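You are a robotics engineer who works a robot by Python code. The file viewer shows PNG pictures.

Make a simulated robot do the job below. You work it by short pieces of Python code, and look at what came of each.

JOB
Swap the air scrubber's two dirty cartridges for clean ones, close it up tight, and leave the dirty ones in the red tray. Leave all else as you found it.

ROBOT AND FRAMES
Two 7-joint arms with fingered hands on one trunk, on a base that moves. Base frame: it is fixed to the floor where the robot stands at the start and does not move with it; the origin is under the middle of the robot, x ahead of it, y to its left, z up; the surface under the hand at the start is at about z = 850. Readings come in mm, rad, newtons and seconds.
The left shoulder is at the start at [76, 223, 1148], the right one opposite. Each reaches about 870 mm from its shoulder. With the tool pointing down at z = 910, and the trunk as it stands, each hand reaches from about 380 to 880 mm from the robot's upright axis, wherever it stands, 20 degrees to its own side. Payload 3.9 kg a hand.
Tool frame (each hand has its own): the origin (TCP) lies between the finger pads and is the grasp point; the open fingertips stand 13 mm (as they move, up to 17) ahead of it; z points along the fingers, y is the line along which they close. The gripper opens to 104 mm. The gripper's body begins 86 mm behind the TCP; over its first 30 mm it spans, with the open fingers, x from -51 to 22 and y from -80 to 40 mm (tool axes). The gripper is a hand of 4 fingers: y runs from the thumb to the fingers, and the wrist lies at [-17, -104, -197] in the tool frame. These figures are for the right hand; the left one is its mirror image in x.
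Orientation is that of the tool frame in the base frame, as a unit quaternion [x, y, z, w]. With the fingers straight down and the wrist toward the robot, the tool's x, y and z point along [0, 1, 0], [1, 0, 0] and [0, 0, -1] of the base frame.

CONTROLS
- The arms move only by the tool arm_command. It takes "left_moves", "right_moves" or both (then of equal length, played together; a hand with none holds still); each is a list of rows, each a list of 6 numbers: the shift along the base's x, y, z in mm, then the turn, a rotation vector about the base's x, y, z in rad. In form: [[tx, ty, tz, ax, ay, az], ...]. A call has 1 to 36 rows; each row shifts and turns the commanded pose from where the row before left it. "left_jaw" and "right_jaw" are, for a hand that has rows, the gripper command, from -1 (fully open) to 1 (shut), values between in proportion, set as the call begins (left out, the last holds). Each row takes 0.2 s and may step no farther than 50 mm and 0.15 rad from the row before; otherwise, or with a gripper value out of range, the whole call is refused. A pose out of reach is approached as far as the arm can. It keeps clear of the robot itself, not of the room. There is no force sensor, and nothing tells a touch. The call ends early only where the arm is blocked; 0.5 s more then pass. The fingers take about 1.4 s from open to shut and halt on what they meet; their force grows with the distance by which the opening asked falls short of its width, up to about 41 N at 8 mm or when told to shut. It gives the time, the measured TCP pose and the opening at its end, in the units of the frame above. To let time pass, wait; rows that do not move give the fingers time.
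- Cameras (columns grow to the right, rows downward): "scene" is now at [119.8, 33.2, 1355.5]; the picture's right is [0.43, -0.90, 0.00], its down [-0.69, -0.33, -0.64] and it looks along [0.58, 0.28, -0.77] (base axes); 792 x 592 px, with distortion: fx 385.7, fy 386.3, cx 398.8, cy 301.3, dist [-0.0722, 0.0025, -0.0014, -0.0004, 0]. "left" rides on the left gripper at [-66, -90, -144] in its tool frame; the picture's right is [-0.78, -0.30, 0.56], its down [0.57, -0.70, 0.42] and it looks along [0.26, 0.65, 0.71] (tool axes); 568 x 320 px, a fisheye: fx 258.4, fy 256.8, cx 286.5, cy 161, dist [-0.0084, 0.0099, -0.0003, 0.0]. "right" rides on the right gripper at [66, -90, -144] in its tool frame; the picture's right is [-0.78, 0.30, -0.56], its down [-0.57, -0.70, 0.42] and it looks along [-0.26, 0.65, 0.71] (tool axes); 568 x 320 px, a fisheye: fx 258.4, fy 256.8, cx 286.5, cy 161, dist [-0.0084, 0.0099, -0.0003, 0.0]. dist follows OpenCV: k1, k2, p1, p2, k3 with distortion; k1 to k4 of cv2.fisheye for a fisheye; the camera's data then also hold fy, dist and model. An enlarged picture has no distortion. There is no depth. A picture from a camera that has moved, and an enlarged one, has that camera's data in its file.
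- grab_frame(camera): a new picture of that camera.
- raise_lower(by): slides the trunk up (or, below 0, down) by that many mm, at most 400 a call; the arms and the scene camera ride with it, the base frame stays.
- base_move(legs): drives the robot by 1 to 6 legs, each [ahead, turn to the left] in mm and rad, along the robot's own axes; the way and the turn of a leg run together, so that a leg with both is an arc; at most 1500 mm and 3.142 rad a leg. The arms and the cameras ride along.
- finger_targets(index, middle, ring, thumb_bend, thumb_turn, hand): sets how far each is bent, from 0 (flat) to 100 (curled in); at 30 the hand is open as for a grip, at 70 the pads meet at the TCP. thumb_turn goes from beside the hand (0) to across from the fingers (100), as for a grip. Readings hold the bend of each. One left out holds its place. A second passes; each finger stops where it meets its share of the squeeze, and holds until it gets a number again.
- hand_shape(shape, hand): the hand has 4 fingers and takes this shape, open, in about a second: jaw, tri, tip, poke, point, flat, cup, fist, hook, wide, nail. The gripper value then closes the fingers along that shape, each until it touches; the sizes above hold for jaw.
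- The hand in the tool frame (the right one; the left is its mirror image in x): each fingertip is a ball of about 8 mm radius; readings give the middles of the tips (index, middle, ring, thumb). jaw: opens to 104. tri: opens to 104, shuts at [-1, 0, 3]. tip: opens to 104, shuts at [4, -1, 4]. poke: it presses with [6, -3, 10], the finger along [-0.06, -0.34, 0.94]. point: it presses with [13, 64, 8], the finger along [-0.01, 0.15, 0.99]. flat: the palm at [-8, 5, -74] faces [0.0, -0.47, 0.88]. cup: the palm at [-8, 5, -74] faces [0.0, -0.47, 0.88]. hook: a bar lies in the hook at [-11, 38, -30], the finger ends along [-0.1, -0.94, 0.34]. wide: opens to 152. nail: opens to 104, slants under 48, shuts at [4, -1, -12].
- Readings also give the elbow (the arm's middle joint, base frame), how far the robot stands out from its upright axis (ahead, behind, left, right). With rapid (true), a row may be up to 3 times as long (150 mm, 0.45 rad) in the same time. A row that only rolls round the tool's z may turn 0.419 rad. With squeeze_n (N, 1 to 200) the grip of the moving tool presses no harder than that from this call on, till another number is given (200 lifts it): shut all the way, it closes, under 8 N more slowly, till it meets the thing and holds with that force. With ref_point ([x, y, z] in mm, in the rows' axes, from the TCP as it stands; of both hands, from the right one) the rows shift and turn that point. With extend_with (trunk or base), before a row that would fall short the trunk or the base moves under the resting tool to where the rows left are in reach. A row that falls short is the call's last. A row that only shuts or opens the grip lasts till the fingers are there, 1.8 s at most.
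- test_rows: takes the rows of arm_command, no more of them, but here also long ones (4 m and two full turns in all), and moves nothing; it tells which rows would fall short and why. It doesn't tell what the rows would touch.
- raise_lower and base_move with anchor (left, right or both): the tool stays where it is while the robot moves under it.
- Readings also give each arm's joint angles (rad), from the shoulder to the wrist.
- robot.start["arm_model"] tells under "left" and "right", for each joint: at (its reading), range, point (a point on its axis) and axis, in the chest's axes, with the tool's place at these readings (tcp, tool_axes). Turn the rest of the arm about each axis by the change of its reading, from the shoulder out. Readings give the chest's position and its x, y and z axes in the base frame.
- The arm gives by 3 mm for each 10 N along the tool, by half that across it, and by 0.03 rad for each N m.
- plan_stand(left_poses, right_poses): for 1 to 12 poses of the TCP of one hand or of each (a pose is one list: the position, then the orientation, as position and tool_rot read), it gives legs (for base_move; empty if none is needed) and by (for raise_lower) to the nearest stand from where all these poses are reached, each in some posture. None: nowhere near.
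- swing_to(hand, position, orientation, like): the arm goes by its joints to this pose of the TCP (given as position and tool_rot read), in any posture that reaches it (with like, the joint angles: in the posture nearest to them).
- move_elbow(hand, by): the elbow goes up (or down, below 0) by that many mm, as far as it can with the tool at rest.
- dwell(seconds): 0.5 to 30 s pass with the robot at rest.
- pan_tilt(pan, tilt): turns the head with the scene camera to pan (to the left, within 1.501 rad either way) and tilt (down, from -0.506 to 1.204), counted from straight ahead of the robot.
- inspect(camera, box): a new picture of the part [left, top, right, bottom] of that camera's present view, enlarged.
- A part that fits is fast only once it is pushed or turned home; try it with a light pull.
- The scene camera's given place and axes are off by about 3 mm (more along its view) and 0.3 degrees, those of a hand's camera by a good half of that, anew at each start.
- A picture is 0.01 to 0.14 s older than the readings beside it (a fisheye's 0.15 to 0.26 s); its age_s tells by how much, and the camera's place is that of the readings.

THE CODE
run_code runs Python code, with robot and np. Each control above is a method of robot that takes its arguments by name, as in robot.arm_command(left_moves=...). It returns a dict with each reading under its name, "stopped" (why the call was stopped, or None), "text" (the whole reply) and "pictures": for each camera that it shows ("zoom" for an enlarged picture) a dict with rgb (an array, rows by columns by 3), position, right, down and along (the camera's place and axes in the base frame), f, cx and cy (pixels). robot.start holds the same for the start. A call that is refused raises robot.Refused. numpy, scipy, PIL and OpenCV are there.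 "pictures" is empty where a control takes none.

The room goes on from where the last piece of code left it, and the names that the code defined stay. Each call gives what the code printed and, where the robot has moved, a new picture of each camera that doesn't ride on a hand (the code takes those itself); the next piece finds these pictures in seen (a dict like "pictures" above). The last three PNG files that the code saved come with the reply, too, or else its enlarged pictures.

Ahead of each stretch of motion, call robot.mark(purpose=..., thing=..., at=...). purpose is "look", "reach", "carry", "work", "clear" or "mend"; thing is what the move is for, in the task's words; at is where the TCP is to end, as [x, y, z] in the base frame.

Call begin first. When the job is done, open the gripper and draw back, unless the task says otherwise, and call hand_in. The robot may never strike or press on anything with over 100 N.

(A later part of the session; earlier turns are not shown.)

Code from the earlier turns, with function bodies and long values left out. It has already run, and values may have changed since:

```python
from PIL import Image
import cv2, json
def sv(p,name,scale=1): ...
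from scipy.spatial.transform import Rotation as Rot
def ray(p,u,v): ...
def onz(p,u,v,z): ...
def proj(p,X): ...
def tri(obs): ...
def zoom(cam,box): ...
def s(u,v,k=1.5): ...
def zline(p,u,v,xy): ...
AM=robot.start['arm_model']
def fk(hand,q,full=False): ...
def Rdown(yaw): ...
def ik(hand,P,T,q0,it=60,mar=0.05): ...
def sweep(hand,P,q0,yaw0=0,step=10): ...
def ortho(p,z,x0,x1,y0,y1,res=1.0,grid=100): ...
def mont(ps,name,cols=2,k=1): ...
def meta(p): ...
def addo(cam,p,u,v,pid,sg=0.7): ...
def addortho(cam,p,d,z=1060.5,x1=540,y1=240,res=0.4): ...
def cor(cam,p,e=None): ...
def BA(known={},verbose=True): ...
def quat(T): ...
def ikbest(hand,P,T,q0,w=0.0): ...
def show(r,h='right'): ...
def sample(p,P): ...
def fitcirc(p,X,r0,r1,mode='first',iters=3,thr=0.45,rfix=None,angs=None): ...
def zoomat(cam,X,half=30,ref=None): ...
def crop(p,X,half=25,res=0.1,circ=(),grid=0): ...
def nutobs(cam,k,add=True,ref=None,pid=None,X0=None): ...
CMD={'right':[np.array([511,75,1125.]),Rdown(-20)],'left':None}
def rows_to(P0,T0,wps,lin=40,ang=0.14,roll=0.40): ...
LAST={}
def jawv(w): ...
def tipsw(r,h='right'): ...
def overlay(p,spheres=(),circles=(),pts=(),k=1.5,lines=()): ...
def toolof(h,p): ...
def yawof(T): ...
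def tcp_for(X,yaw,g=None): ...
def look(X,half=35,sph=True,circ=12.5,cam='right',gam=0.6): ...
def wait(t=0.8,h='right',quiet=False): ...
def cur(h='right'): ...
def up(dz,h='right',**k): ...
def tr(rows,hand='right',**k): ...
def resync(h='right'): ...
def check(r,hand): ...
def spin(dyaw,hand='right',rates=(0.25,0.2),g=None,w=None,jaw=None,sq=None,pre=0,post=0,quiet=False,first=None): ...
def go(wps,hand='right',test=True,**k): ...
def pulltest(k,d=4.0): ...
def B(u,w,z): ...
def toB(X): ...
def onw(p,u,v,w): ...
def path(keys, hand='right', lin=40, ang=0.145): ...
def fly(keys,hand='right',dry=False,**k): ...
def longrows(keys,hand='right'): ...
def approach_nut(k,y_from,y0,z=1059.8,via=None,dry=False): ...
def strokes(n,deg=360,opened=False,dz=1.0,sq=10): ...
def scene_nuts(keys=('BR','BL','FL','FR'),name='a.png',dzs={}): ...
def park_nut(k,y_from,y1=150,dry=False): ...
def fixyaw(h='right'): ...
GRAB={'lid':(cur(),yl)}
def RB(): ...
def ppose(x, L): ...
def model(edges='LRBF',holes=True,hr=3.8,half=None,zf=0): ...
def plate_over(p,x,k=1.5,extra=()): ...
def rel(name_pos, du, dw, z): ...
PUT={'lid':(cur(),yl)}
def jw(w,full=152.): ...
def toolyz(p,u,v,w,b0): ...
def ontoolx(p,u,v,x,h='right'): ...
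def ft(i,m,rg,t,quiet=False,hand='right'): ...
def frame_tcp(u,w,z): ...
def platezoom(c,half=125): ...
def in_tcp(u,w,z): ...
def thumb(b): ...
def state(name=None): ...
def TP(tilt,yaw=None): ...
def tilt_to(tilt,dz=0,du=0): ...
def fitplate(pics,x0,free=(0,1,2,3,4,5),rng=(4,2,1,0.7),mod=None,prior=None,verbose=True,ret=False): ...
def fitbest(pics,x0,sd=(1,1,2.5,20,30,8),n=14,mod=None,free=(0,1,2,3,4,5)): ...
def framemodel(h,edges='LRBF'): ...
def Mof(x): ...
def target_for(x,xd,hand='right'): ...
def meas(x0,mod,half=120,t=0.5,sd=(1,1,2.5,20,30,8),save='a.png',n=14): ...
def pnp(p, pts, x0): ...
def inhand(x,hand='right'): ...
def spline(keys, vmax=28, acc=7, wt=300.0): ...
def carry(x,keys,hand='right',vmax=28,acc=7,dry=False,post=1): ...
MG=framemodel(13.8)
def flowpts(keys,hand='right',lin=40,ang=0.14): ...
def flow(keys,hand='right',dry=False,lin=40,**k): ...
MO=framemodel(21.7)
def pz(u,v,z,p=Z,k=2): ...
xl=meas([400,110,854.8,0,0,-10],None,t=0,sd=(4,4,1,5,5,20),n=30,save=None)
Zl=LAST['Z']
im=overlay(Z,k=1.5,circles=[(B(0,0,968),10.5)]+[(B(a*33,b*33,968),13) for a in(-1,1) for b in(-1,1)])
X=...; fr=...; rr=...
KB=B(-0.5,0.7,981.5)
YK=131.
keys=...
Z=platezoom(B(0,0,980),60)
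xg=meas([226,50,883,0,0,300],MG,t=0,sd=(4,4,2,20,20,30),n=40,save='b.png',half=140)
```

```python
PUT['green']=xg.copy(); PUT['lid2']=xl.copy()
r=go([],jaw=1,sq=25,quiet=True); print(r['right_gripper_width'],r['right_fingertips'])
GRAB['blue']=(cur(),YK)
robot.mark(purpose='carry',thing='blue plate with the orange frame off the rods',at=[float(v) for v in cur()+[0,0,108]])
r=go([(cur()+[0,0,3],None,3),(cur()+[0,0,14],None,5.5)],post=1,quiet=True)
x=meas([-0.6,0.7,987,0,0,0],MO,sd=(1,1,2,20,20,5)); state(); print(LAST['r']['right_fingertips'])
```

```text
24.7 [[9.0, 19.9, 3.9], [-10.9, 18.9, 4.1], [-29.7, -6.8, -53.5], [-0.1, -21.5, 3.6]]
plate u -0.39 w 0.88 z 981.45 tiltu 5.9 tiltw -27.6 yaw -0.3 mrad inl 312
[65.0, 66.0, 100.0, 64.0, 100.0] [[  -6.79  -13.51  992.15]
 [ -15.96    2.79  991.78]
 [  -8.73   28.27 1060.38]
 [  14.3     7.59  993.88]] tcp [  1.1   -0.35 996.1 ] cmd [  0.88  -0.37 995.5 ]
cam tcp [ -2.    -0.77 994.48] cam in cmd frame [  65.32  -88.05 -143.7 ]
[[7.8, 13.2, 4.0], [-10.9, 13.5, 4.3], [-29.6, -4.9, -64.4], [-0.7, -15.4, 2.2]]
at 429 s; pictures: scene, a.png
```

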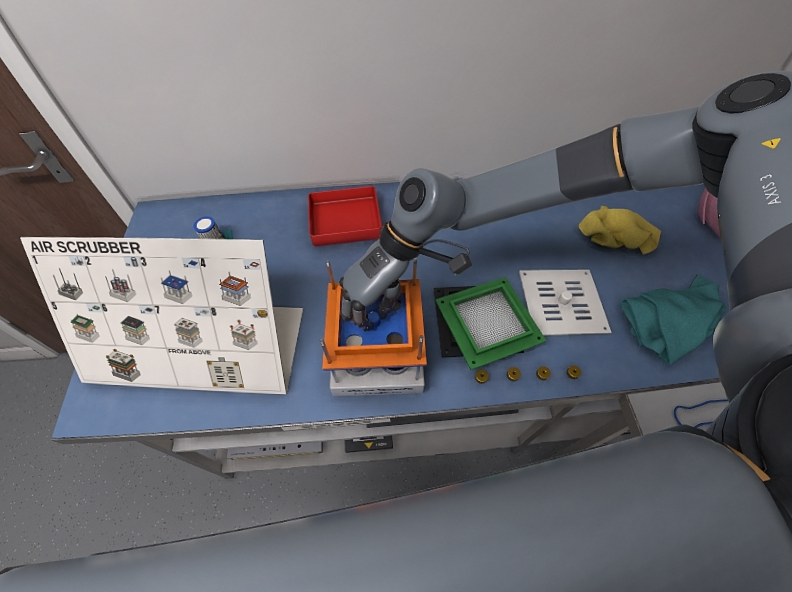

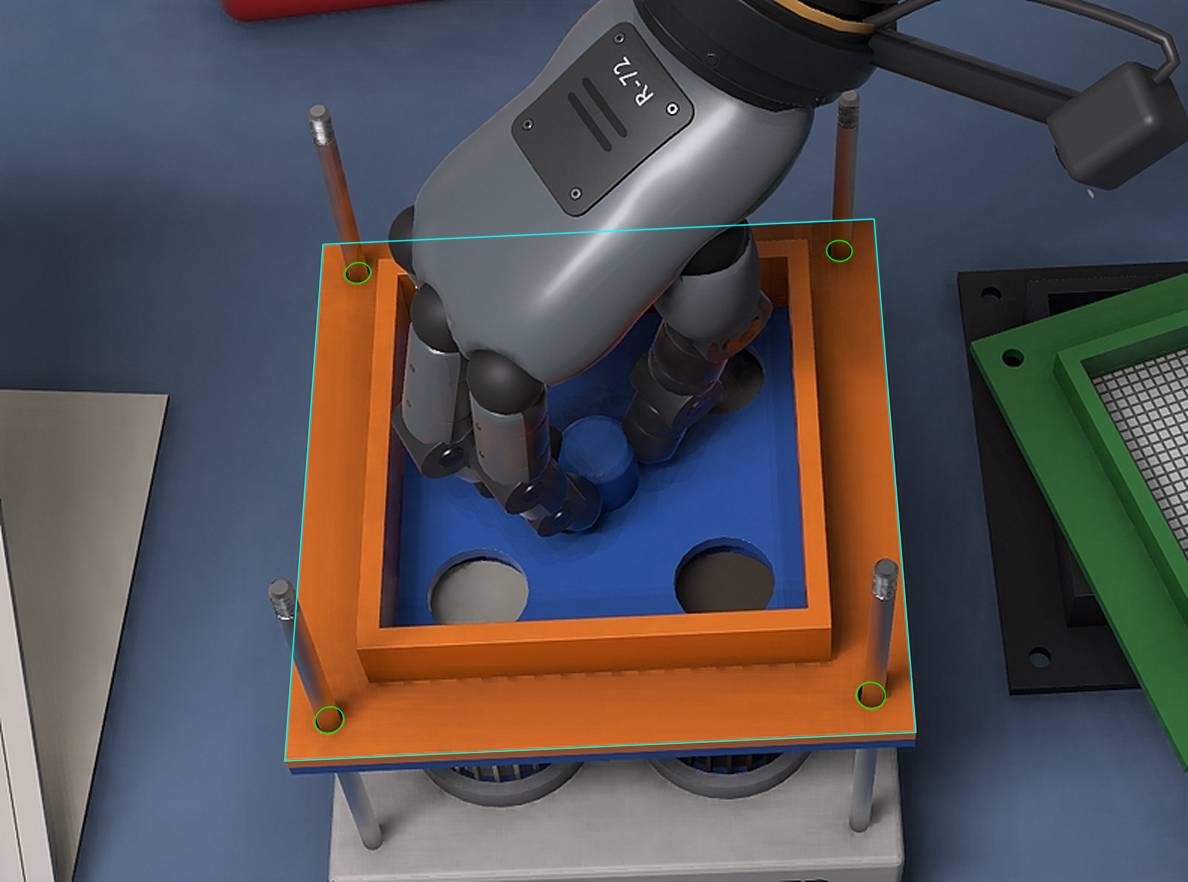

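```python
robot.mark(purpose='mend',thing='grip on the blue knob',at=[float(v) for v in tcp_for(KB,YK)])
r=go([(cur()+[0,0,-8],None,4)],quiet=True)
r=go([],w=30,quiet=True)
r=go([(tcp_for(KB+[0,0,-0.7],YK),None,4)],quiet=True)
r=go([],jaw=1,sq=25,post=4,quiet=True); print(r['right_gripper_width'],r['right_fingertips'],r['time_s'])
robot.mark(purpose='carry',thing='blue plate with the orange frame off the rods',at=[float(v) for v in cur()+[0,0,108]])
r=go([(cur()+[0,0,3],None,3),(cur()+[0,0,14],None,5.5)],post=1,quiet=True)
x=meas([-0.6,0.7,987,0,0,0],MO,sd=(1,1,2,20,20,5)); state(); print(LAST['r']['right_fingertips'])
```

```text
14.7 [[7.5, 13.7, 3.5], [-10.8, 13.6, 3.5], [-30.1, -7.7, -55.8], [0.4, -14.5, 2.7]] 432.6
plate u -0.37 w 0.78 z 985.74 tiltu 19.0 tiltw -25.4 yaw 0.1 mrad inl 325
[65.0, 65.0, 100.0, 64.0, 100.0] [[  -6.84  -13.5   991.9 ]
 [ -16.5     1.96  991.06]
 [  -8.57   28.44 1058.43]
 [  14.54    6.22  992.72]] tcp [  1.61  -0.36 995.4 ] cmd [  0.88  -0.37 994.8 ]
cam tcp [ -1.8   -0.48 994.45] cam in cmd frame [  65.24  -88.25 -144.4 ]
[[7.5, 13.7, 3.5], [-10.7, 14.8, 4.3], [-30.0, -4.9, -63.1], [0.4, -14.5, 2.7]]
at 434 s; pictures: scene, a.png
```

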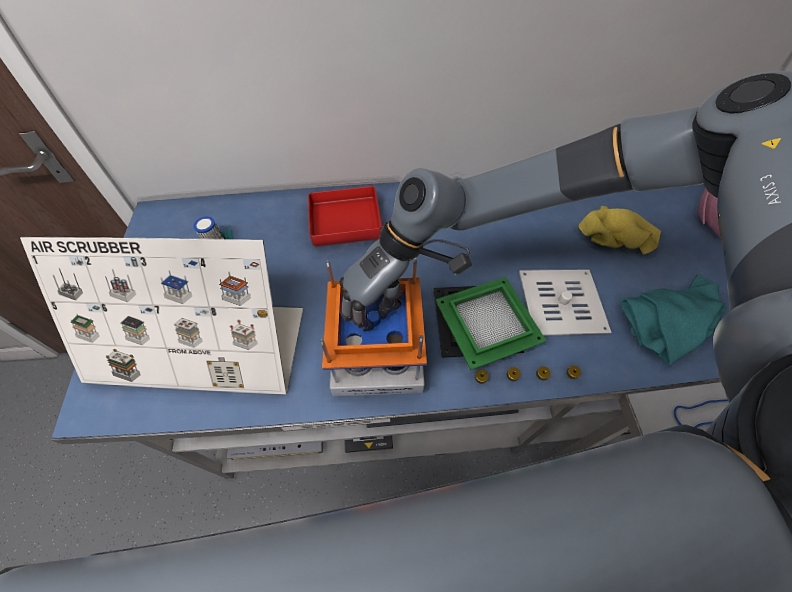

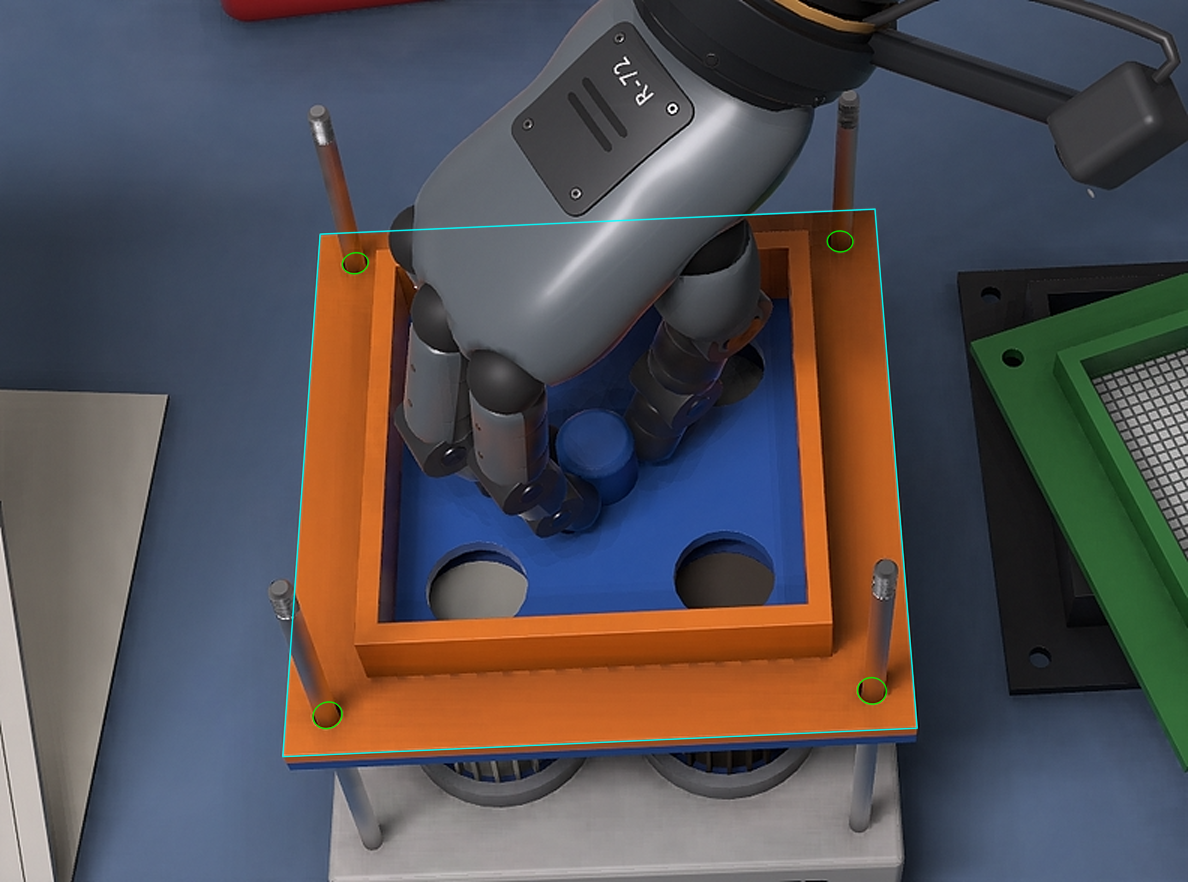

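```python
r=carry(x,[[-0.2,0.4,996,4,-5,0],[-0.2,0.4,1082,4,-5,0]],vmax=8,acc=3)
x=meas([-0.2,0.4,1082,4,-5,0],MO,sd=(2,2,2.5,20,20,15),n=20); state(); print(LAST['r']['right_fingertips'])
```

```text
plate u -0.26 w 1.28 z 1082.14 tiltu 0.8 tiltw -16.4 yaw -3.5 mrad inl 330
[65.0, 65.0, 100.0, 64.0, 100.0] [[  -6.57  -12.38 1088.35]
 [ -16.22    3.08 1087.45]
 [  -7.02   30.54 1154.27]
 [  14.85    7.3  1088.49]] tcp [   1.96    0.79 1091.5 ] cmd [   1.23   -0.61 1091.05]
cam tcp [  -0.84   -0.16 1089.47] cam in cmd frame [  64.99  -88.22 -143.7 ]
[[7.5, 13.7, 3.5], [-10.7, 14.8, 4.3], [-30.0, -4.9, -63.1], [0.4, -14.5, 2.7]]
at 438 s; pictures: scene, a.png
```

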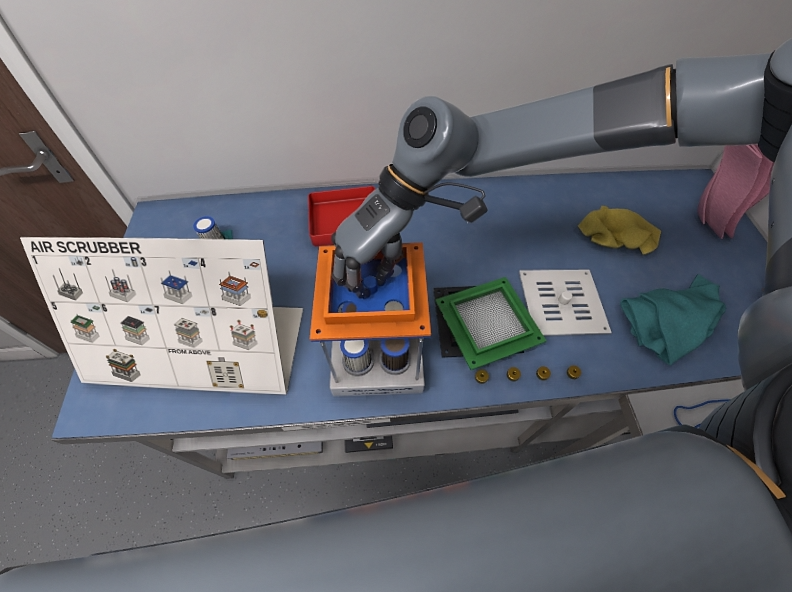

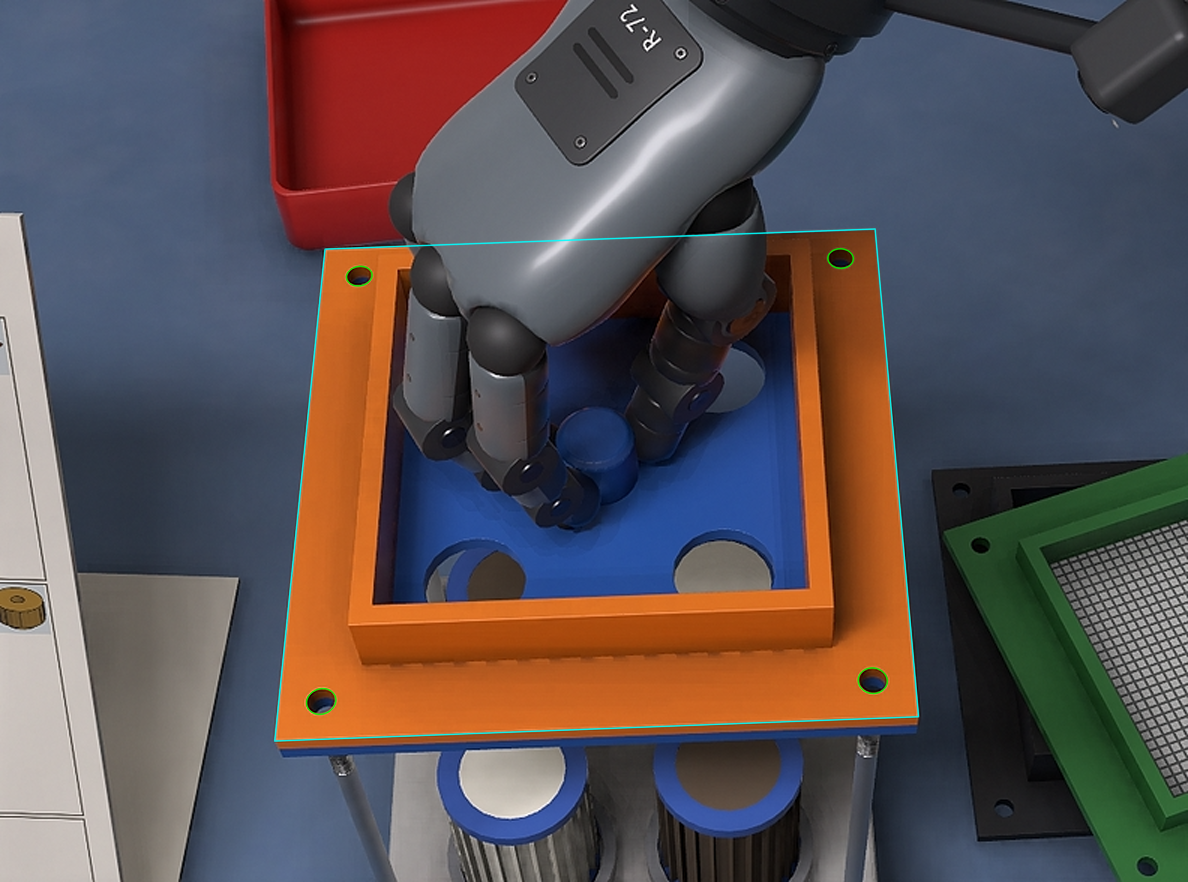

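```python
GRAB['blue']=(inhand(x),x.copy(),CMD['right'][0].copy(),CMD['right'][1].copy())
for (u,w,yw) in [(195,255,0),(195,265,-500),(195,255,-1571),(140,250,0)]:
    keys=[[60,40,1090,0,0,yw*0.1],[u-20,w-70,1085,0,0,yw*0.55],[u,w-5,1000,0,0,yw*0.95],[u,w,866,0,0,yw]]
    P,T=target_for(x,keys[-1])
    print(u,w,yw,P,carry(x,keys,dry=True))
print(AM['left']['range'],AM['left']['point'],AM['left']['tcp'])
```

```text
195 255 0 [715.33  -7.75 874.88] (22, 'right hand would fall short: row 15, 16, 17, 18, 19, 20, 21 (row 15: joint 3 at its end (1 is at the shoulder); short by 16.0 mm and 0.0 rad; the last pose is in reach with the trunk moved by -250.0 mm; with extend_with the robot looks for a place from which the rows are in reach)')
195 265 -500 [724.31  -4.67 874.88] (23, 'right hand would fall short: row 19, 20, 21, 22 (row 19: joint 3 at its end (1 is at the shoulder); short by 8.0 mm and 0.0 rad; the last pose is in reach with the trunk moved by -100.0 mm; with extend_with the robot looks for a place from which the rows are in reach)')
195 255 -1571 [714.79  -4.27 874.88] (30, 'every row is in reach')
140 250 0 [698.72  44.92 874.88] (21, 'right hand would fall short: row 14, 15, 16, 17, 18, 19, 20 (row 14: joint 3 at its end (1 is at the shoulder); short by 8.0 mm and 0.0 rad; the last pose is in reach with the trunk moved by -200.0 mm; with extend_with the robot looks for a place from which the rows are in reach)')
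[[-1.15192, 2.96706], [-0.40143, 2.56563], [-2.56563, 2.56563], [0.03491, 2.51327], [-2.86234, 2.86234], [-2.00713, 2.00713], [-3.00197, 3.00197]] [[69.8, 153.4, 0.1], [75.6, 222.7, 0.9], [89.8, 304.3, -24.7], [142.4, 498.5, -62.1], [206.5, 478.0, 28.8], [333.4, 435.6, 227.8], [366.5, 435.6, 183.8]] [437.7, 418.6, 31.2]
at 438 s; pictures: scene
```

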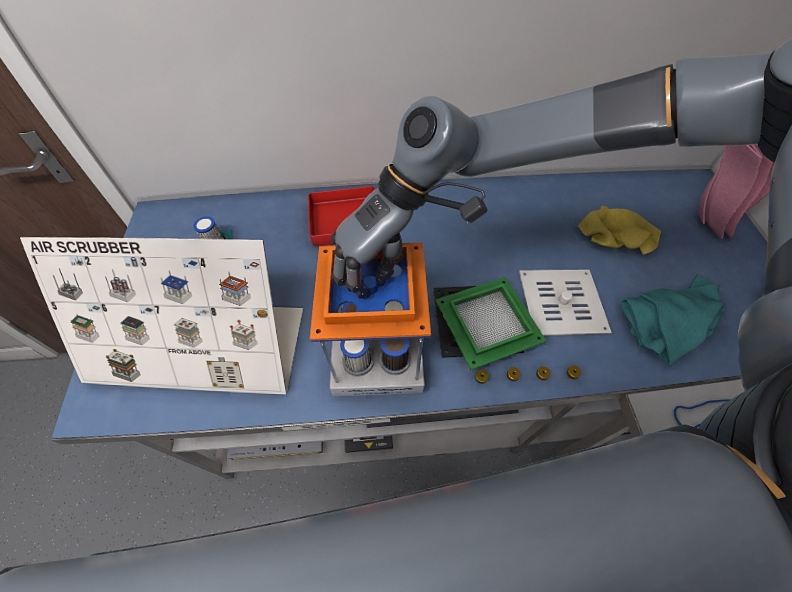

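```python
u,w,yw=198,258,-1571
keys=[[60,40,1090,0,0,yw*0.1],[u-20,w-70,1085,0,0,yw*0.55],[u,w-5,1000,0,0,yw*0.95],[u,w,867,0,0,yw]]
print(carry(x,keys,dry=True,vmax=34))
robot.mark(purpose='carry',thing='blue plate with the orange frame to the bench',at=[float(v) for v in target_for(x,[u,w,859,0,0,yw])[0]])
r=carry(x,keys,vmax=34)
x2=meas([u,w,867,0,0,0],MO,sd=(2,2,2.5,20,20,15),n=24); state(); print(LAST['r']['right_fingertips'])
```

```text
(26, 'every row is in reach')
plate u 196.90 w 258.82 z 866.17 tiltu 6.1 tiltw -5.6 yaw -31.4 mrad inl 310
[65.0, 66.0, 100.0, 64.0, 100.0] [[184.5  265.88 871.91]
 [201.17 274.58 871.91]
 [226.82 265.81 938.91]
 [204.3  244.57 871.66]] tcp [197.73 257.37 874.9 ] cmd [196.13 256.35 875.88]
cam tcp [196.19 257.88 875.76] cam in cmd frame [  65.36  -89.13 -144.84]
[[7.5, 13.7, 3.5], [-11.3, 13.3, 3.5], [-29.6, -4.2, -64.2], [0.4, -14.5, 2.7]]
at 444 s; pictures: scene, a.png
```

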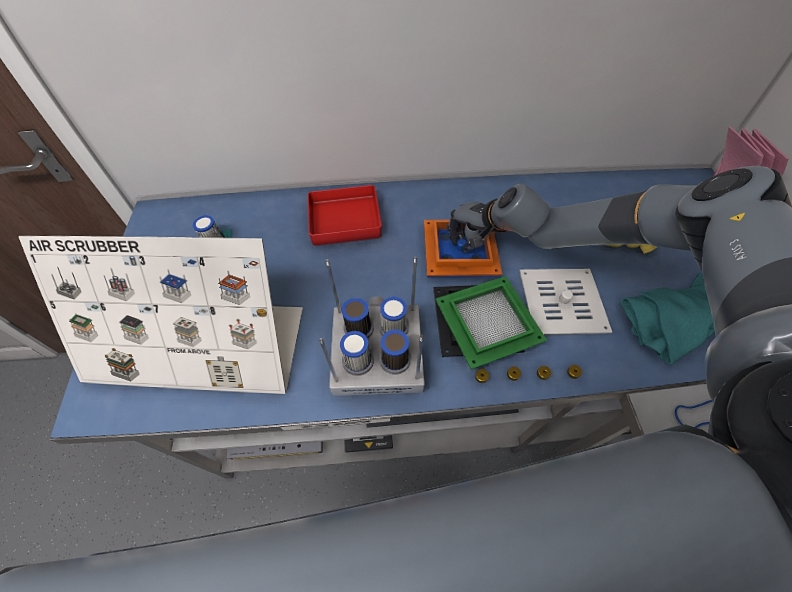

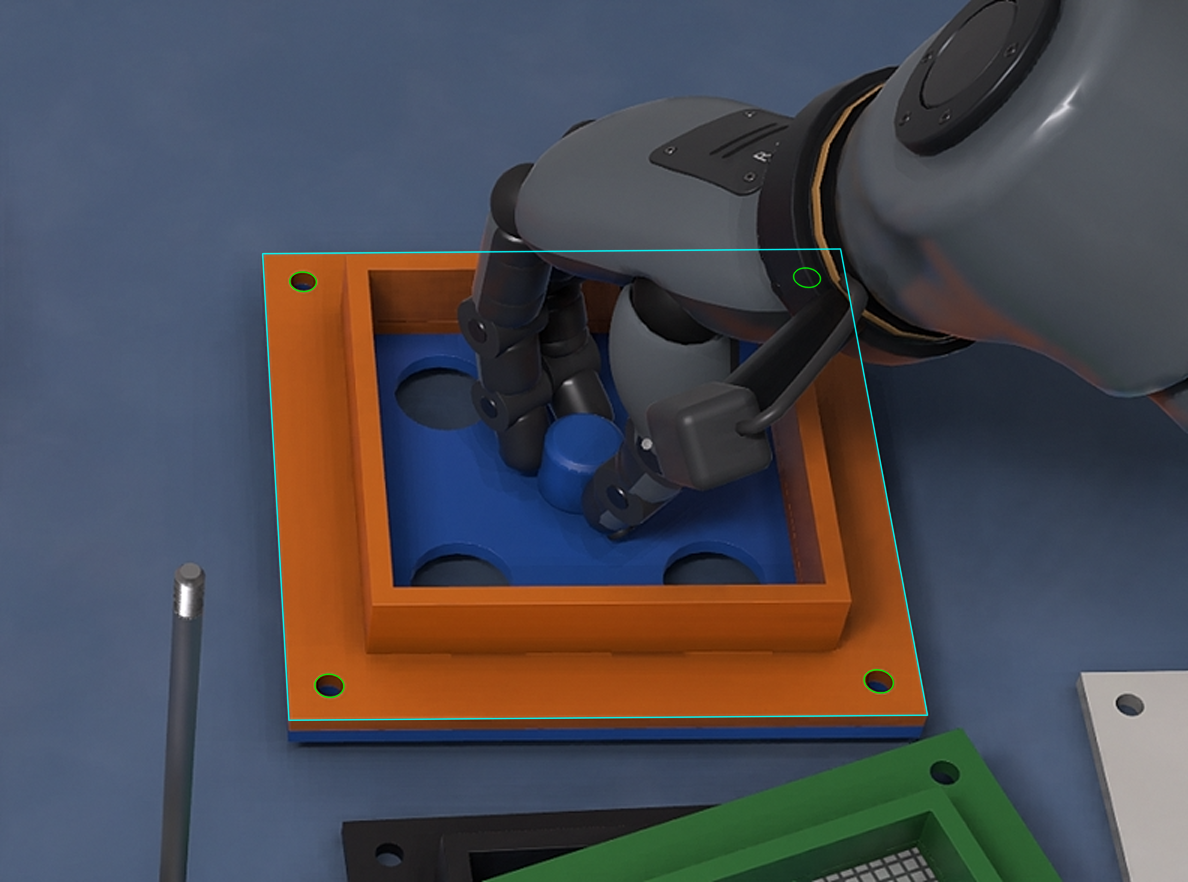

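```python
r=go([(cur()+[0,0,-5],None,5),(cur()+[0,0,-7.8],None,3)],post=1,quiet=True)
PUT['blue']=(cur(),CMD['right'][1].copy())
robot.mark(purpose='clear',thing='blue plate knob',at=[float(v) for v in cur()])
r=go([],w=36,quiet=True)
x2=meas([196.9,258.8,859,0,0,-31],MO,sd=(1,1,2,10,10,10),n=14,save=None); state(); Zb=LAST['Z']; PUT['blue']+=(x2.copy(),)
Z=platezoom(B(0,0,950),100)
Image.fromarray(overlay(Z,k=1.5,circles=[(B(a*34,b*34,964),23) for a in(-1,1) for b in(-1,1)])).save('a.png')
Zt=platezoom(np.array([790,290,870.]),130)
mont([plate_over(Zb,x2,k=1),Zt],'b.png',2)
```

```text
plate u 196.90 w 259.69 z 858.81 tiltu 0.6 tiltw -2.2 yaw 8.0 mrad inl 299
[56.0, 56.0, 95.0, 55.0, 100.0] [[177.25 275.24 865.  ]
 [195.3  285.59 865.31]
 [227.77 263.49 922.11]
 [212.03 229.98 864.43]] tcp [197.4  256.83 868.5 ] cmd [196.13 256.35 868.08]
cam tcp [195.68 257.32 867.66] cam in cmd frame [  65.94  -88.88 -144.93]
at 447 s; pictures: scene, a.png, b.png
```

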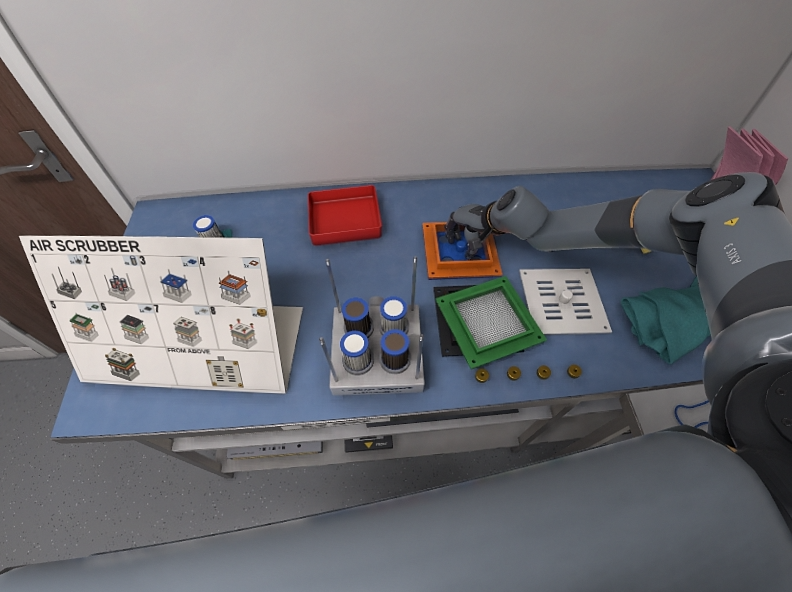

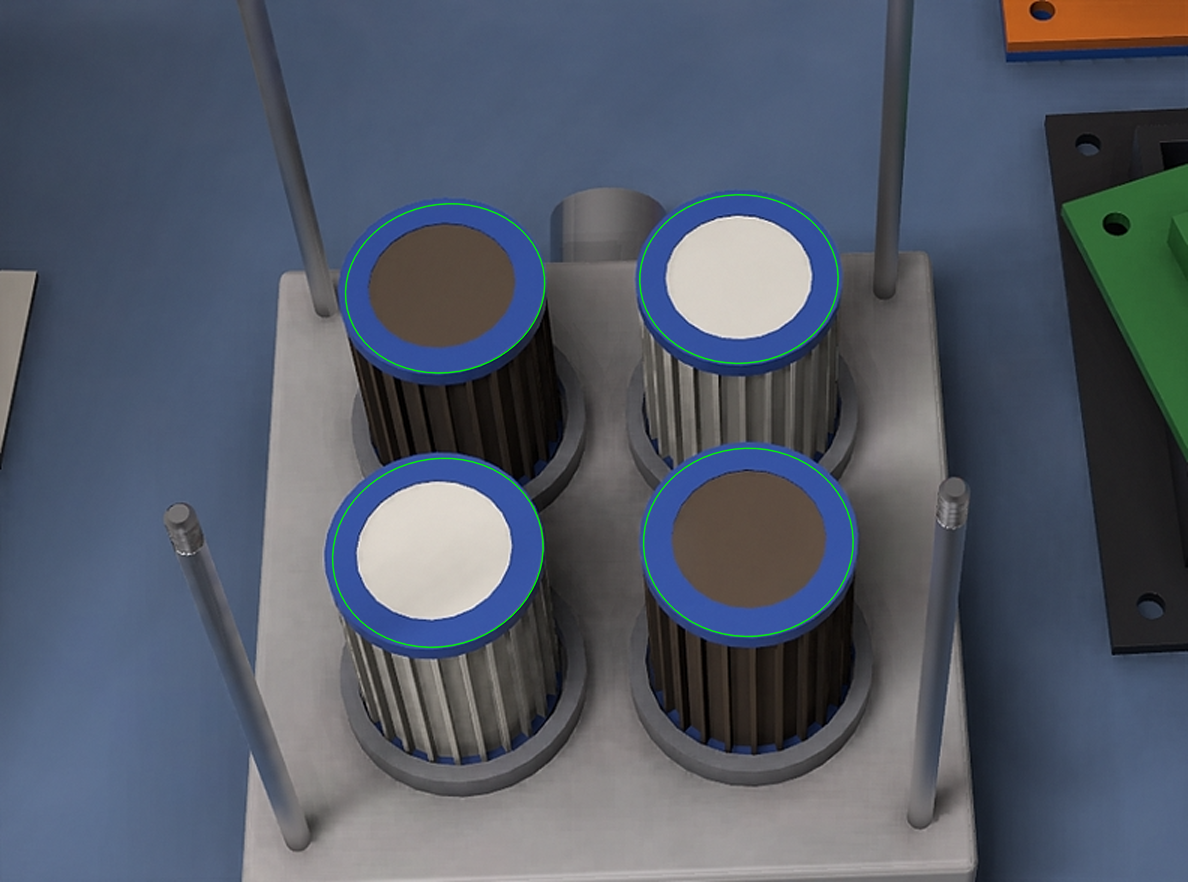

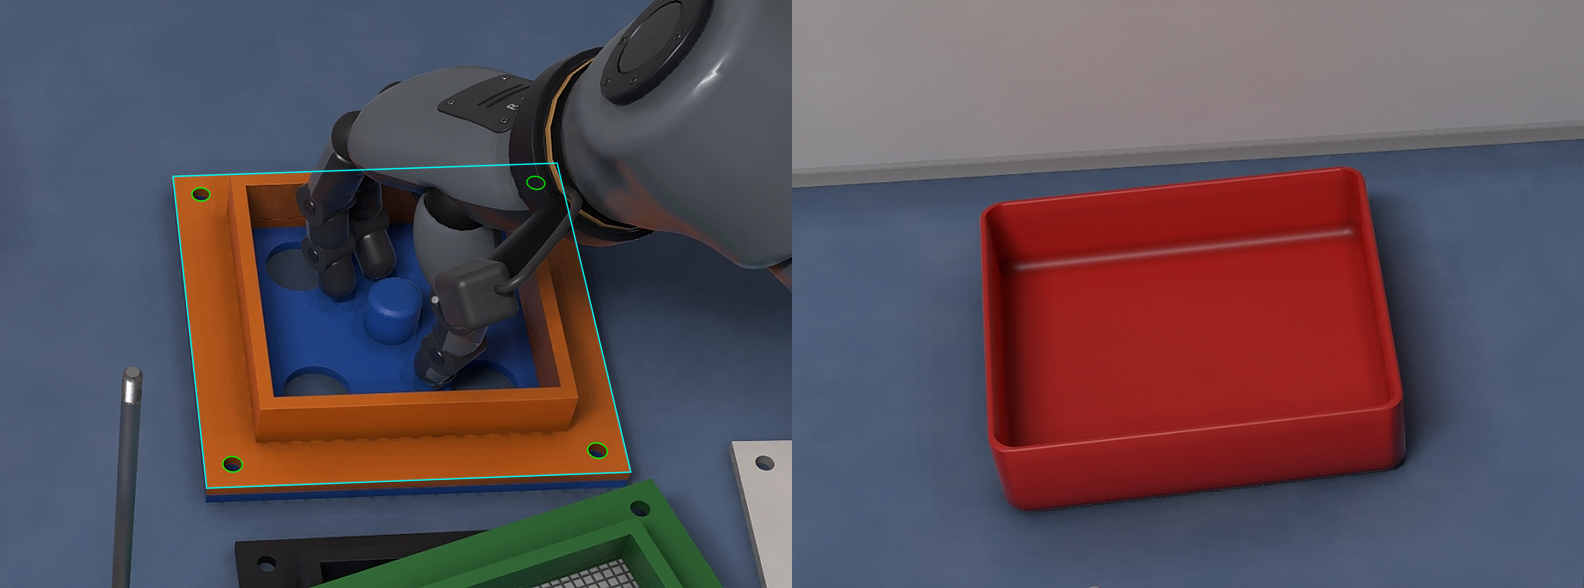

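```python
CART={}
for n,(a,b) in dict(FL=(-1,-1),FR=(1,-1),BL=(-1,1),BR=(1,1)).items():
    Zc=platezoom(B(34*a,34*b,940),60)
    X,rr,fr=fitcirc(Zc,B(34*a,34*b,964),14,20,mode='max'); X2,r2,f2=fitcirc(Zc,X,22,26.5,mode='max',angs=np.arange(-70,95,4))
    print(n,toB(X),rr,fr,toB(X2),r2,f2); CART[n]=X
Zc=platezoom(B(34,-34,920),50)
ims=[overlay(Zc,k=1,circles=[(B(34,-34,z),r_) for z,r_ in [(894,29.5),(902,29.5),(902,25.5),(964,24)]])]
ims.append(overlay(Zt,k=1))
mont(ims,'a.png',2)
for z in (883,888,892):
    print(z,[toB(onz(Zt,u-792,v,z)).round(0) for u,v in [(979,205),(1362,166),(1404,405),(990,452)]])
print([toB(onz(Zt,u-792,v,850)).round(0) for u,v in [(1012,512),(1404,467),(792,188),(1583,140)]])
```

```text
FL [-34.73 -33.83 964.  ] 16.84368344343888 1.0 [-34.75 -33.66 964.  ] 23.961327516916075 1.0
FR [ 34.12 -33.41 964.  ] 16.923882289248347 1.0 [ 34.13 -33.42 964.  ] 23.922694661551287 0.9523809523809523
BL [-34.74  34.5  964.  ] 16.94296038218906 1.0 [-34.72  34.5  964.  ] 23.935488683225845 1.0
BR [ 34.04  34.04 964.  ] 16.822096958922597 1.0 [ 34.04  34.25 964.  ] 23.933517716209703 1.0
883 [array([-173.,  437.,  883.]), array([ -3., 456., 883.]), array([ 14., 309., 883.]), array([-155.,  289.,  883.])]
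888 [array([-171.,  431.,  888.]), array([ -2., 450., 888.]), array([ 14., 304., 888.]), array([-154.,  285.,  888.])]
892 [array([-170.,  427.,  892.]), array([ -2., 446., 892.]), array([ 14., 300., 892.]), array([-152.,  281.,  892.])]
[array([-152.,  286.,  850.]), array([ 13., 305., 850.]), array([-272.,  490.,  850.]), array([101., 510., 850.])]
at 447 s; pictures: a.png
```

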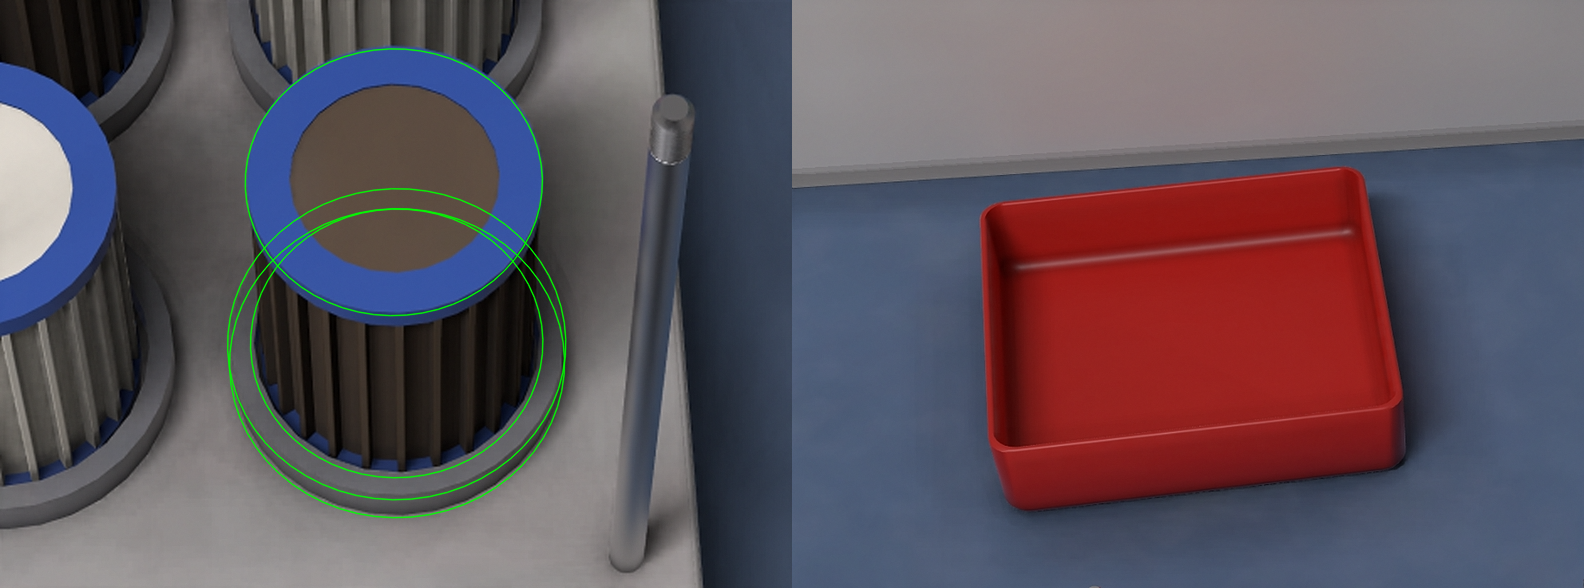

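```python
C1=np.array([573.4,540.2,924]); C2=np.array([637.5,576.6,923])
CE0=np.array([462,304,1113.]); CE1=np.array([398,715,1113.])
def segd(a,b,c,d):
    t=np.linspace(0,1,41)[:,None]; A=a+(b-a)*t; Bq=c+(d-c)*t
    return np.linalg.norm(A[:,None]-Bq[None],axis=2).min()
def evalpose(hand,P,yaw,head,cz,bx=(0,0),q0=None):
    Rz=Rot.from_euler('z',head).as_matrix(); o=np.array([bx[0],bx[1],cz])
    T=Rdown(yaw) if np.isscalar(yaw) else yaw
    q,e,m=ikbest(hand,Rz.T@(P-o),Rz.T@T,np.array(AM[hand]['at']) if q0 is None else q0)
    _,_,pts,_=fk(hand,q,True); pts=pts@Rz.T+o
    return q,e,m,pts
for head,cz in [(0,1348),(-0.2,1348),(-0.36,1348),(-0.36,1400),(-0.5,1348)]:
    print('head',head,cz)
    for n,P,y in [('C1',C1-[0,0,6],100),('C2',C2-[0,0,6],75),('C2',C2-[0,0,6],100),('BL',CART['BL']-[0,0,6],147.3),('BLup',CART['BL']+[0,0,180],147.3),('FR',CART['FR']-[0,0,6],-32.7),('FRup',CART['FR']+[0,0,180],-32.7),('tray',B(-115,355,917),60),('tray',B(-40,365,917),20)]:
        q,e,m,pts=evalpose('left',P,y,head,cz)
        print('  ',n,y,'err %.1f mar %.2f'%(e,m),q.round(2),'elb',pts[3].round(0),'card %.0f'%min(segd(pts[3],pts[5],CE0,CE1),segd(pts[5],P,CE0,CE1)))
g=robot.test_rows(left_moves=[[0,0,-10,0,0,0]]); print(g['text'])
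```

```text
head 0 1348
   C1 100 err 0.0 mar 0.52 [ 0.54  0.34  0.19  0.89 -0.41 -1.48  1.59] elb [ 254.  309. 1134.] card 10
   C2 75 err 0.0 mar 0.79 [ 0.82  0.93 -1.19  0.83  0.78 -1.03  1.71] elb [ 275.  410. 1242.] card 58
   C2 100 err 8.2 mar 0.33 [ 1.1   0.65 -1.96  0.36  1.56 -1.08  1.91] elb [ 333.  332. 1249.] card 77
   BL 147.3 err 80.2 mar 0.00 [ 0.38 -0.4   0.16  1.25 -0.78 -2.01  2.54] elb [ 189.  106. 1107.] card 180
   BLup 147.3 err 38.2 mar 0.00 [ 2.4   0.45 -2.57  1.71  2.86 -1.4   3.  ] elb [ 297.  179. 1577.] card 136
   FR -32.7 err 0.0 mar 0.22 [-0.26  0.34 -0.59  2.29  0.11 -1.24  0.06] elb [  15.  304. 1074.] card 201
   FRup -32.7 err 0.0 mar 0.02 [ 0.01 -0.31 -0.45  2.49 -0.18 -1.99 -0.31] elb [ 100.  123. 1077.] card 224
   tray 60 err 0.0 mar 0.41 [ 1.19  0.37 -1.85  0.44  1.23 -0.97  1.73] elb [ 356.  244. 1249.] card 106
   tray 20 err 0.0 mar 0.63 [ 1.07  0.47 -1.41  0.66  0.83 -0.71  1.18] elb [ 345.  279. 1237.] card 88
head -0.2 1348
   C1 100 err 0.0 mar 0.61 [ 0.47  0.25  0.76  1.04 -0.75 -1.4   1.37] elb [ 286.  248. 1115.] card 3
   C2 75 err 0.0 mar 0.89 [ 0.37  1.08 -0.62  1.02  0.58 -1.11  1.66] elb [ 266.  418. 1220.] card 49
   C2 100 err 0.0 mar 0.74 [ 0.76  1.08 -1.26  0.77  1.04 -1.21  2.03] elb [ 329.  385. 1257.] card 83
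   BL 147.3 err 75.9 mar 0.00 [ 0.37 -0.4   0.44  1.41 -0.91 -2.01  2.41] elb [ 204.   75. 1102.] card 179
   BLup 147.3 err 88.8 mar 0.00 [ 2.27  0.81 -2.57  1.73  2.68 -1.51  3.  ] elb [ 353.  224. 1560.] card 136
   FR -32.7 err 0.0 mar 0.12 [-0.52  0.11 -0.38  2.4   0.04 -1.24 -0.15] elb [  -9.  243. 1085.] card 201
   FRup -32.7 err 30.5 mar 0.00 [ 0.03 -0.4  -0.26  2.51 -0.31 -2.01 -0.41] elb [ 124.   80. 1086.] card 225
   tray 60 err 0.0 mar 0.82 [ 0.87  0.83 -1.22  0.97  0.69 -1.18  1.84] elb [ 364.  321. 1236.] card 82
   tray 20 err 0.0 mar 1.01 [ 0.8   0.84 -1.11  1.05  0.61 -0.83  1.28] elb [ 353.  328. 1225.] card 72
head -0.36 1348
   C1 100 err 0.0 mar 0.62 [ 0.55  0.22  1.24  1.1  -1.01 -1.25  1.19] elb [ 331.  193. 1121.] card 7
   C2 75 err 0.0 mar 0.87 [ 0.02  1.08 -0.2   1.09  0.5  -1.13  1.6 ] elb [ 265.  408. 1208.] card 43
   C2 100 err 0.0 mar 0.76 [ 0.38  1.23 -0.84  0.91  0.93 -1.25  2.03] elb [ 326.  392. 1253.] card 80
   BL 147.3 err 65.0 mar 0.00 [ 0.63 -0.4   0.97  1.41 -1.16 -2.01  2.23] elb [ 261.   24. 1130.] card 175
   BLup 147.3 err 95.8 mar 0.00 [-0.49  2.57  0.2   2.    2.58 -1.46  3.  ] elb [ 300.  299. 1562.] card 136
   FR -32.7 err 0.0 mar 0.04 [-0.68 -0.06 -0.24  2.47  0.04 -1.21 -0.29] elb [ -19.  204. 1105.] card 201
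   FRup -32.7 err 62.9 mar 0.00 [ 0.07 -0.4  -0.08  2.51 -0.36 -2.01 -0.44] elb [ 147.   59. 1086.] card 225
   tray 60 err 0.0 mar 0.77 [ 0.58  1.03 -0.92  1.16  0.6  -1.24  1.85] elb [ 366.  336. 1228.] card 76
   tray 20 err 0.0 mar 1.18 [ 0.59  1.08 -1.    1.24  0.6  -0.83  1.37] elb [ 364.  345. 1238.] card 79
head -0.36 1400
   C1 100 err 0.0 mar 0.68 [ 0.28  0.36  0.78  0.99 -0.59 -1.32  1.47] elb [ 283.  255. 1154.] card 18
   C2 75 err 0.0 mar 0.88 [ 0.14  1.08 -0.49  0.91  0.58 -0.97  1.7 ] elb [ 286.  394. 1258.] card 66
   C2 100 err 0.0 mar 0.60 [ 0.55  1.1  -1.2   0.64  1.12 -1.07  2.03] elb [ 354.  353. 1284.] card 99
   BL 147.3 err 35.0 mar 0.00 [ 0.33 -0.4   0.62  1.47 -0.91 -2.01  2.41] elb [ 205.   50. 1148.] card 179
   BLup 147.3 err 99.1 mar 0.00 [-0.68  2.57  0.27  1.97  2.55 -1.35  3.  ] elb [ 324.  295. 1594.] card 136
   FR -32.7 err 0.0 mar 0.21 [ 0.22  1.51 -1.37  2.3  -0.36 -0.73  1.69] elb [ 280.  438. 1357.] card 191
   FRup -32.7 err 53.1 mar 0.00 [-0.13 -0.4  -0.09  2.51 -0.26 -1.86 -0.46] elb [ 103.   77. 1133.] card 225
   tray 60 err 0.0 mar 0.90 [ 0.63  0.93 -1.05  0.96  0.61 -1.11  1.89] elb [ 373.  309. 1263.] card 99
   tray 20 err 0.0 mar 1.01 [ 0.57  0.93 -0.99  1.04  0.53 -0.74  1.36] elb [ 364.  318. 1258.] card 93
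head -0.5 1348
   C1 100 err 0.0 mar 0.69 [ 0.56  0.29  1.51  1.13 -1.08 -1.17  1.09] elb [ 361.  167. 1126.] card 10
   C2 75 err 0.0 mar 0.91 [-0.25  1.08  0.04  1.12  0.51 -1.1   1.59] elb [ 268.  399. 1213.] card 46
   C2 100 err 0.0 mar 0.80 [ 0.06  1.33 -0.6   0.98  0.97 -1.2   2.05] elb [ 332.  387. 1264.] card 87
   BL 147.3 err 47.3 mar 0.00 [ 0.66 -0.4   1.16  1.58 -1.23 -2.01  2.12] elb [ 265.  -12. 1130.] card 173
   BLup 147.3 err 83.3 mar 0.00 [-0.33  2.57 -0.08  2.07  2.61 -1.42  3.  ] elb [ 318.  268. 1572.] card 136
   FR -32.7 err 0.0 mar 0.04 [-0.58  1.71 -0.6   2.47 -0.37 -0.7   1.77] elb [ 284.  428. 1371.] card 193
   FRup -32.7 err 90.0 mar 0.00 [ 0.13 -0.4   0.14  2.51 -0.37 -2.01 -0.49] elb [ 169.   35. 1086.] card 225
   tray 60 err 0.0 mar 0.78 [ 0.32  1.17 -0.72  1.27  0.61 -1.23  1.88] elb [ 370.  341. 1236.] card 81
   tray 20 err 0.0 mar 1.11 [ 0.22  1.08 -0.52  1.32  0.5  -0.9   1.26] elb [ 353.  340. 1210.] card 62
every row is in reach
left fingertips at the last pose, as now bent (base frame): [[309.0, 563.0, 1366.0], [301.0, 585.0, 1365.0], [292.0, 607.0, 1368.0], [194.0, 529.0, 1368.0]]
at 447 s; pictures: scene
```

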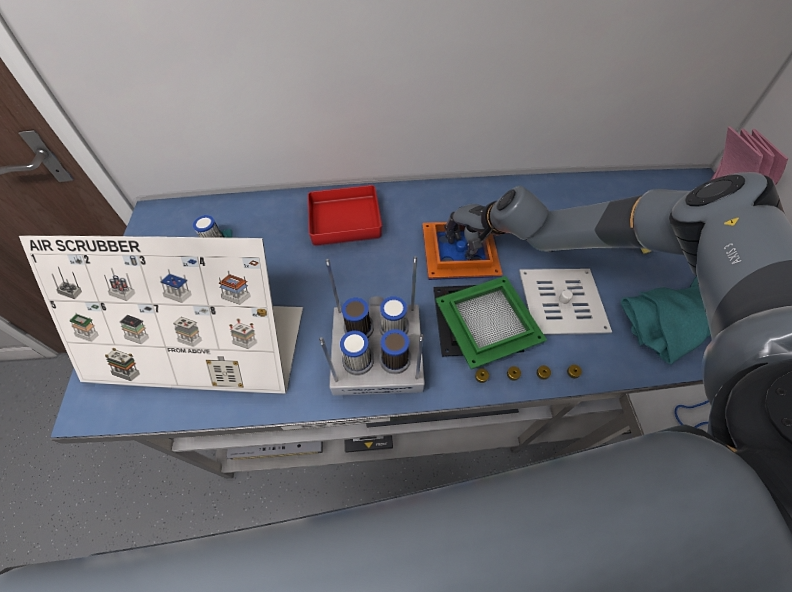

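```python
def TL(yaw,roll=0,pitch=0): return Rdown(yaw)@Rot.from_euler('y',roll,degrees=True).as_matrix()@Rot.from_euler('x',-pitch,degrees=True).as_matrix()
def family(hand,P,T,head,cz,bx=(0,0),n=30):
    Rz=Rot.from_euler('z',head).as_matrix(); o=np.array([bx[0],bx[1],cz]); Pl=Rz.T@(P-o); Tl=Rz.T@T
    rg=np.array(AM[hand]['range']); rs=np.random.RandomState(1); out=[]
    for i in range(n):
        q0=np.array([rs.uniform(-0.5,1.6),rs.uniform(0.2,1.8),rs.uniform(-2,0.8),rs.uniform(0.6,2.2),rs.uniform(-1,1.5),rs.uniform(-1.6,-0.5),rs.uniform(0,2.5)])
        q,ok=ik(hand,Pl,Tl,q0,it=40)
        if ok:
            _,_,pts,_=fk(hand,q,True); pts=pts@Rz.T+o
            out.append((pts[3][2],np.minimum(q-rg[:,0],rg[:,1]-q).min(),min(segd(pts[3],pts[5],CE0,CE1),segd(pts[1],pts[3],CE0,CE1)),q,pts[3]))
    return sorted(out,key=lambda a:a[0])
print('tilt dir',TL(-32.7,10)@[17,-104,-197],TL(-32.7,0)@[17,-104,-197])
for head,cz in [(-0.15,1400),(-0.3,1400)]:
    print('head',head,cz)
    for n,P,T in [('C1',C1-[0,0,6],TL(95)),('C2',C2-[0,0,6],TL(85)),('BL130',CART['BL']-[0,0,6],TL(130)),('BL130up',CART['BL']+[0,0,90],TL(130)),('BL',CART['BL']-[0,0,6],TL(-32.7,10)),('BLup',CART['BL']+[0,0,175],TL(-32.7,10)),('FR',CART['FR']-[0,0,6],TL(-32.7)),('FRup',CART['FR']+[0,0,175],TL(-32.7)),('tray',B(-115,355,917),TL(40))]:
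        F=family('left',P,T,head,cz)
        print('  ',n,len(F),' '.join('%d/%.2f/%d'%f[:3] for f in F[::max(1,len(F)//8)]))
```

```text
tilt dir [-96.95  41.49 196.96] [-78.33  70.49 197.  ]
head -0.15 1400
   C1 30 1163/0.69/20 1170/0.63/21 1185/0.60/26 1213/0.61/36 1234/0.64/43 1256/0.68/51 1269/0.70/55 1300/0.76/66 1322/0.69/74 1360/0.59/86
   C2 28 1238/0.36/65 1240/0.42/65 1243/0.46/67 1248/0.49/69 1252/0.17/75 1261/0.10/80 1262/0.55/75 1273/0.60/80 1297/0.65/92 1316/0.49/102
   BL130 5 1284/0.14/142 1342/0.37/167 1391/0.29/188 1427/0.27/205 1463/0.18/222
   BL130up 5 1352/0.08/205 1389/0.22/223 1474/0.28/253 1483/0.27/255 1531/0.18/265
   BL 29 1124/0.34/146 1127/0.19/146 1258/0.33/146 1273/0.33/146 1313/0.33/146 1324/0.34/146 1335/0.34/146 1345/0.34/146 1364/0.35/146 1408/0.37/145
   BLup 0 
   FR 29 1134/0.28/204 1148/0.12/204 1228/0.26/202 1260/0.26/198 1267/0.26/198 1280/0.26/196 1297/0.26/194 1307/0.27/193 1361/0.29/190 1395/0.30/190
   FRup 0 
   tray 30 1205/0.56/77 1209/0.51/88 1221/0.69/67 1224/0.70/68 1236/0.74/72 1243/0.75/75 1250/0.77/78 1259/0.78/83 1266/0.80/87 1313/0.69/113
head -0.3 1400
   C1 30 1152/0.68/15 1161/0.62/21 1182/0.60/25 1227/0.63/41 1254/0.68/50 1272/0.71/57 1296/0.77/65 1315/0.72/71 1345/0.63/82 1383/0.51/94
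   C2 29 1209/0.52/51 1211/0.57/51 1218/0.43/59 1241/0.70/65 1251/0.73/69 1257/0.74/72 1281/0.79/84 1296/0.82/91 1312/0.84/99 1338/0.57/113
   BL130 7 1277/0.12/137 1304/0.21/146 1348/0.40/168 1385/0.34/183 1389/0.34/185 1461/0.20/219 1471/0.13/223
   BL130up 6 1342/0.05/199 1349/0.08/203 1396/0.25/225 1423/0.33/234 1510/0.29/261 1533/0.17/265
   BL 29 1140/0.27/146 1148/0.27/146 1277/0.29/146 1301/0.29/146 1346/0.30/146 1365/0.30/146 1373/0.30/146 1382/0.30/146 1396/0.31/146 1424/0.34/145
   BLup 0 
   FR 29 1151/0.21/204 1162/0.06/204 1232/0.21/203 1267/0.21/200 1299/0.22/196 1318/0.22/194 1330/0.22/192 1341/0.22/191 1384/0.24/189 1407/0.25/189
   FRup 0 
   tray 30 1175/0.69/76 1181/0.57/94 1211/0.92/57 1223/0.94/63 1241/0.97/73 1250/0.98/78 1259/0.99/84 1273/1.01/92 1285/1.02/98 1337/0.67/127
at 447 s; pictures: none, as the robot has not moved
```

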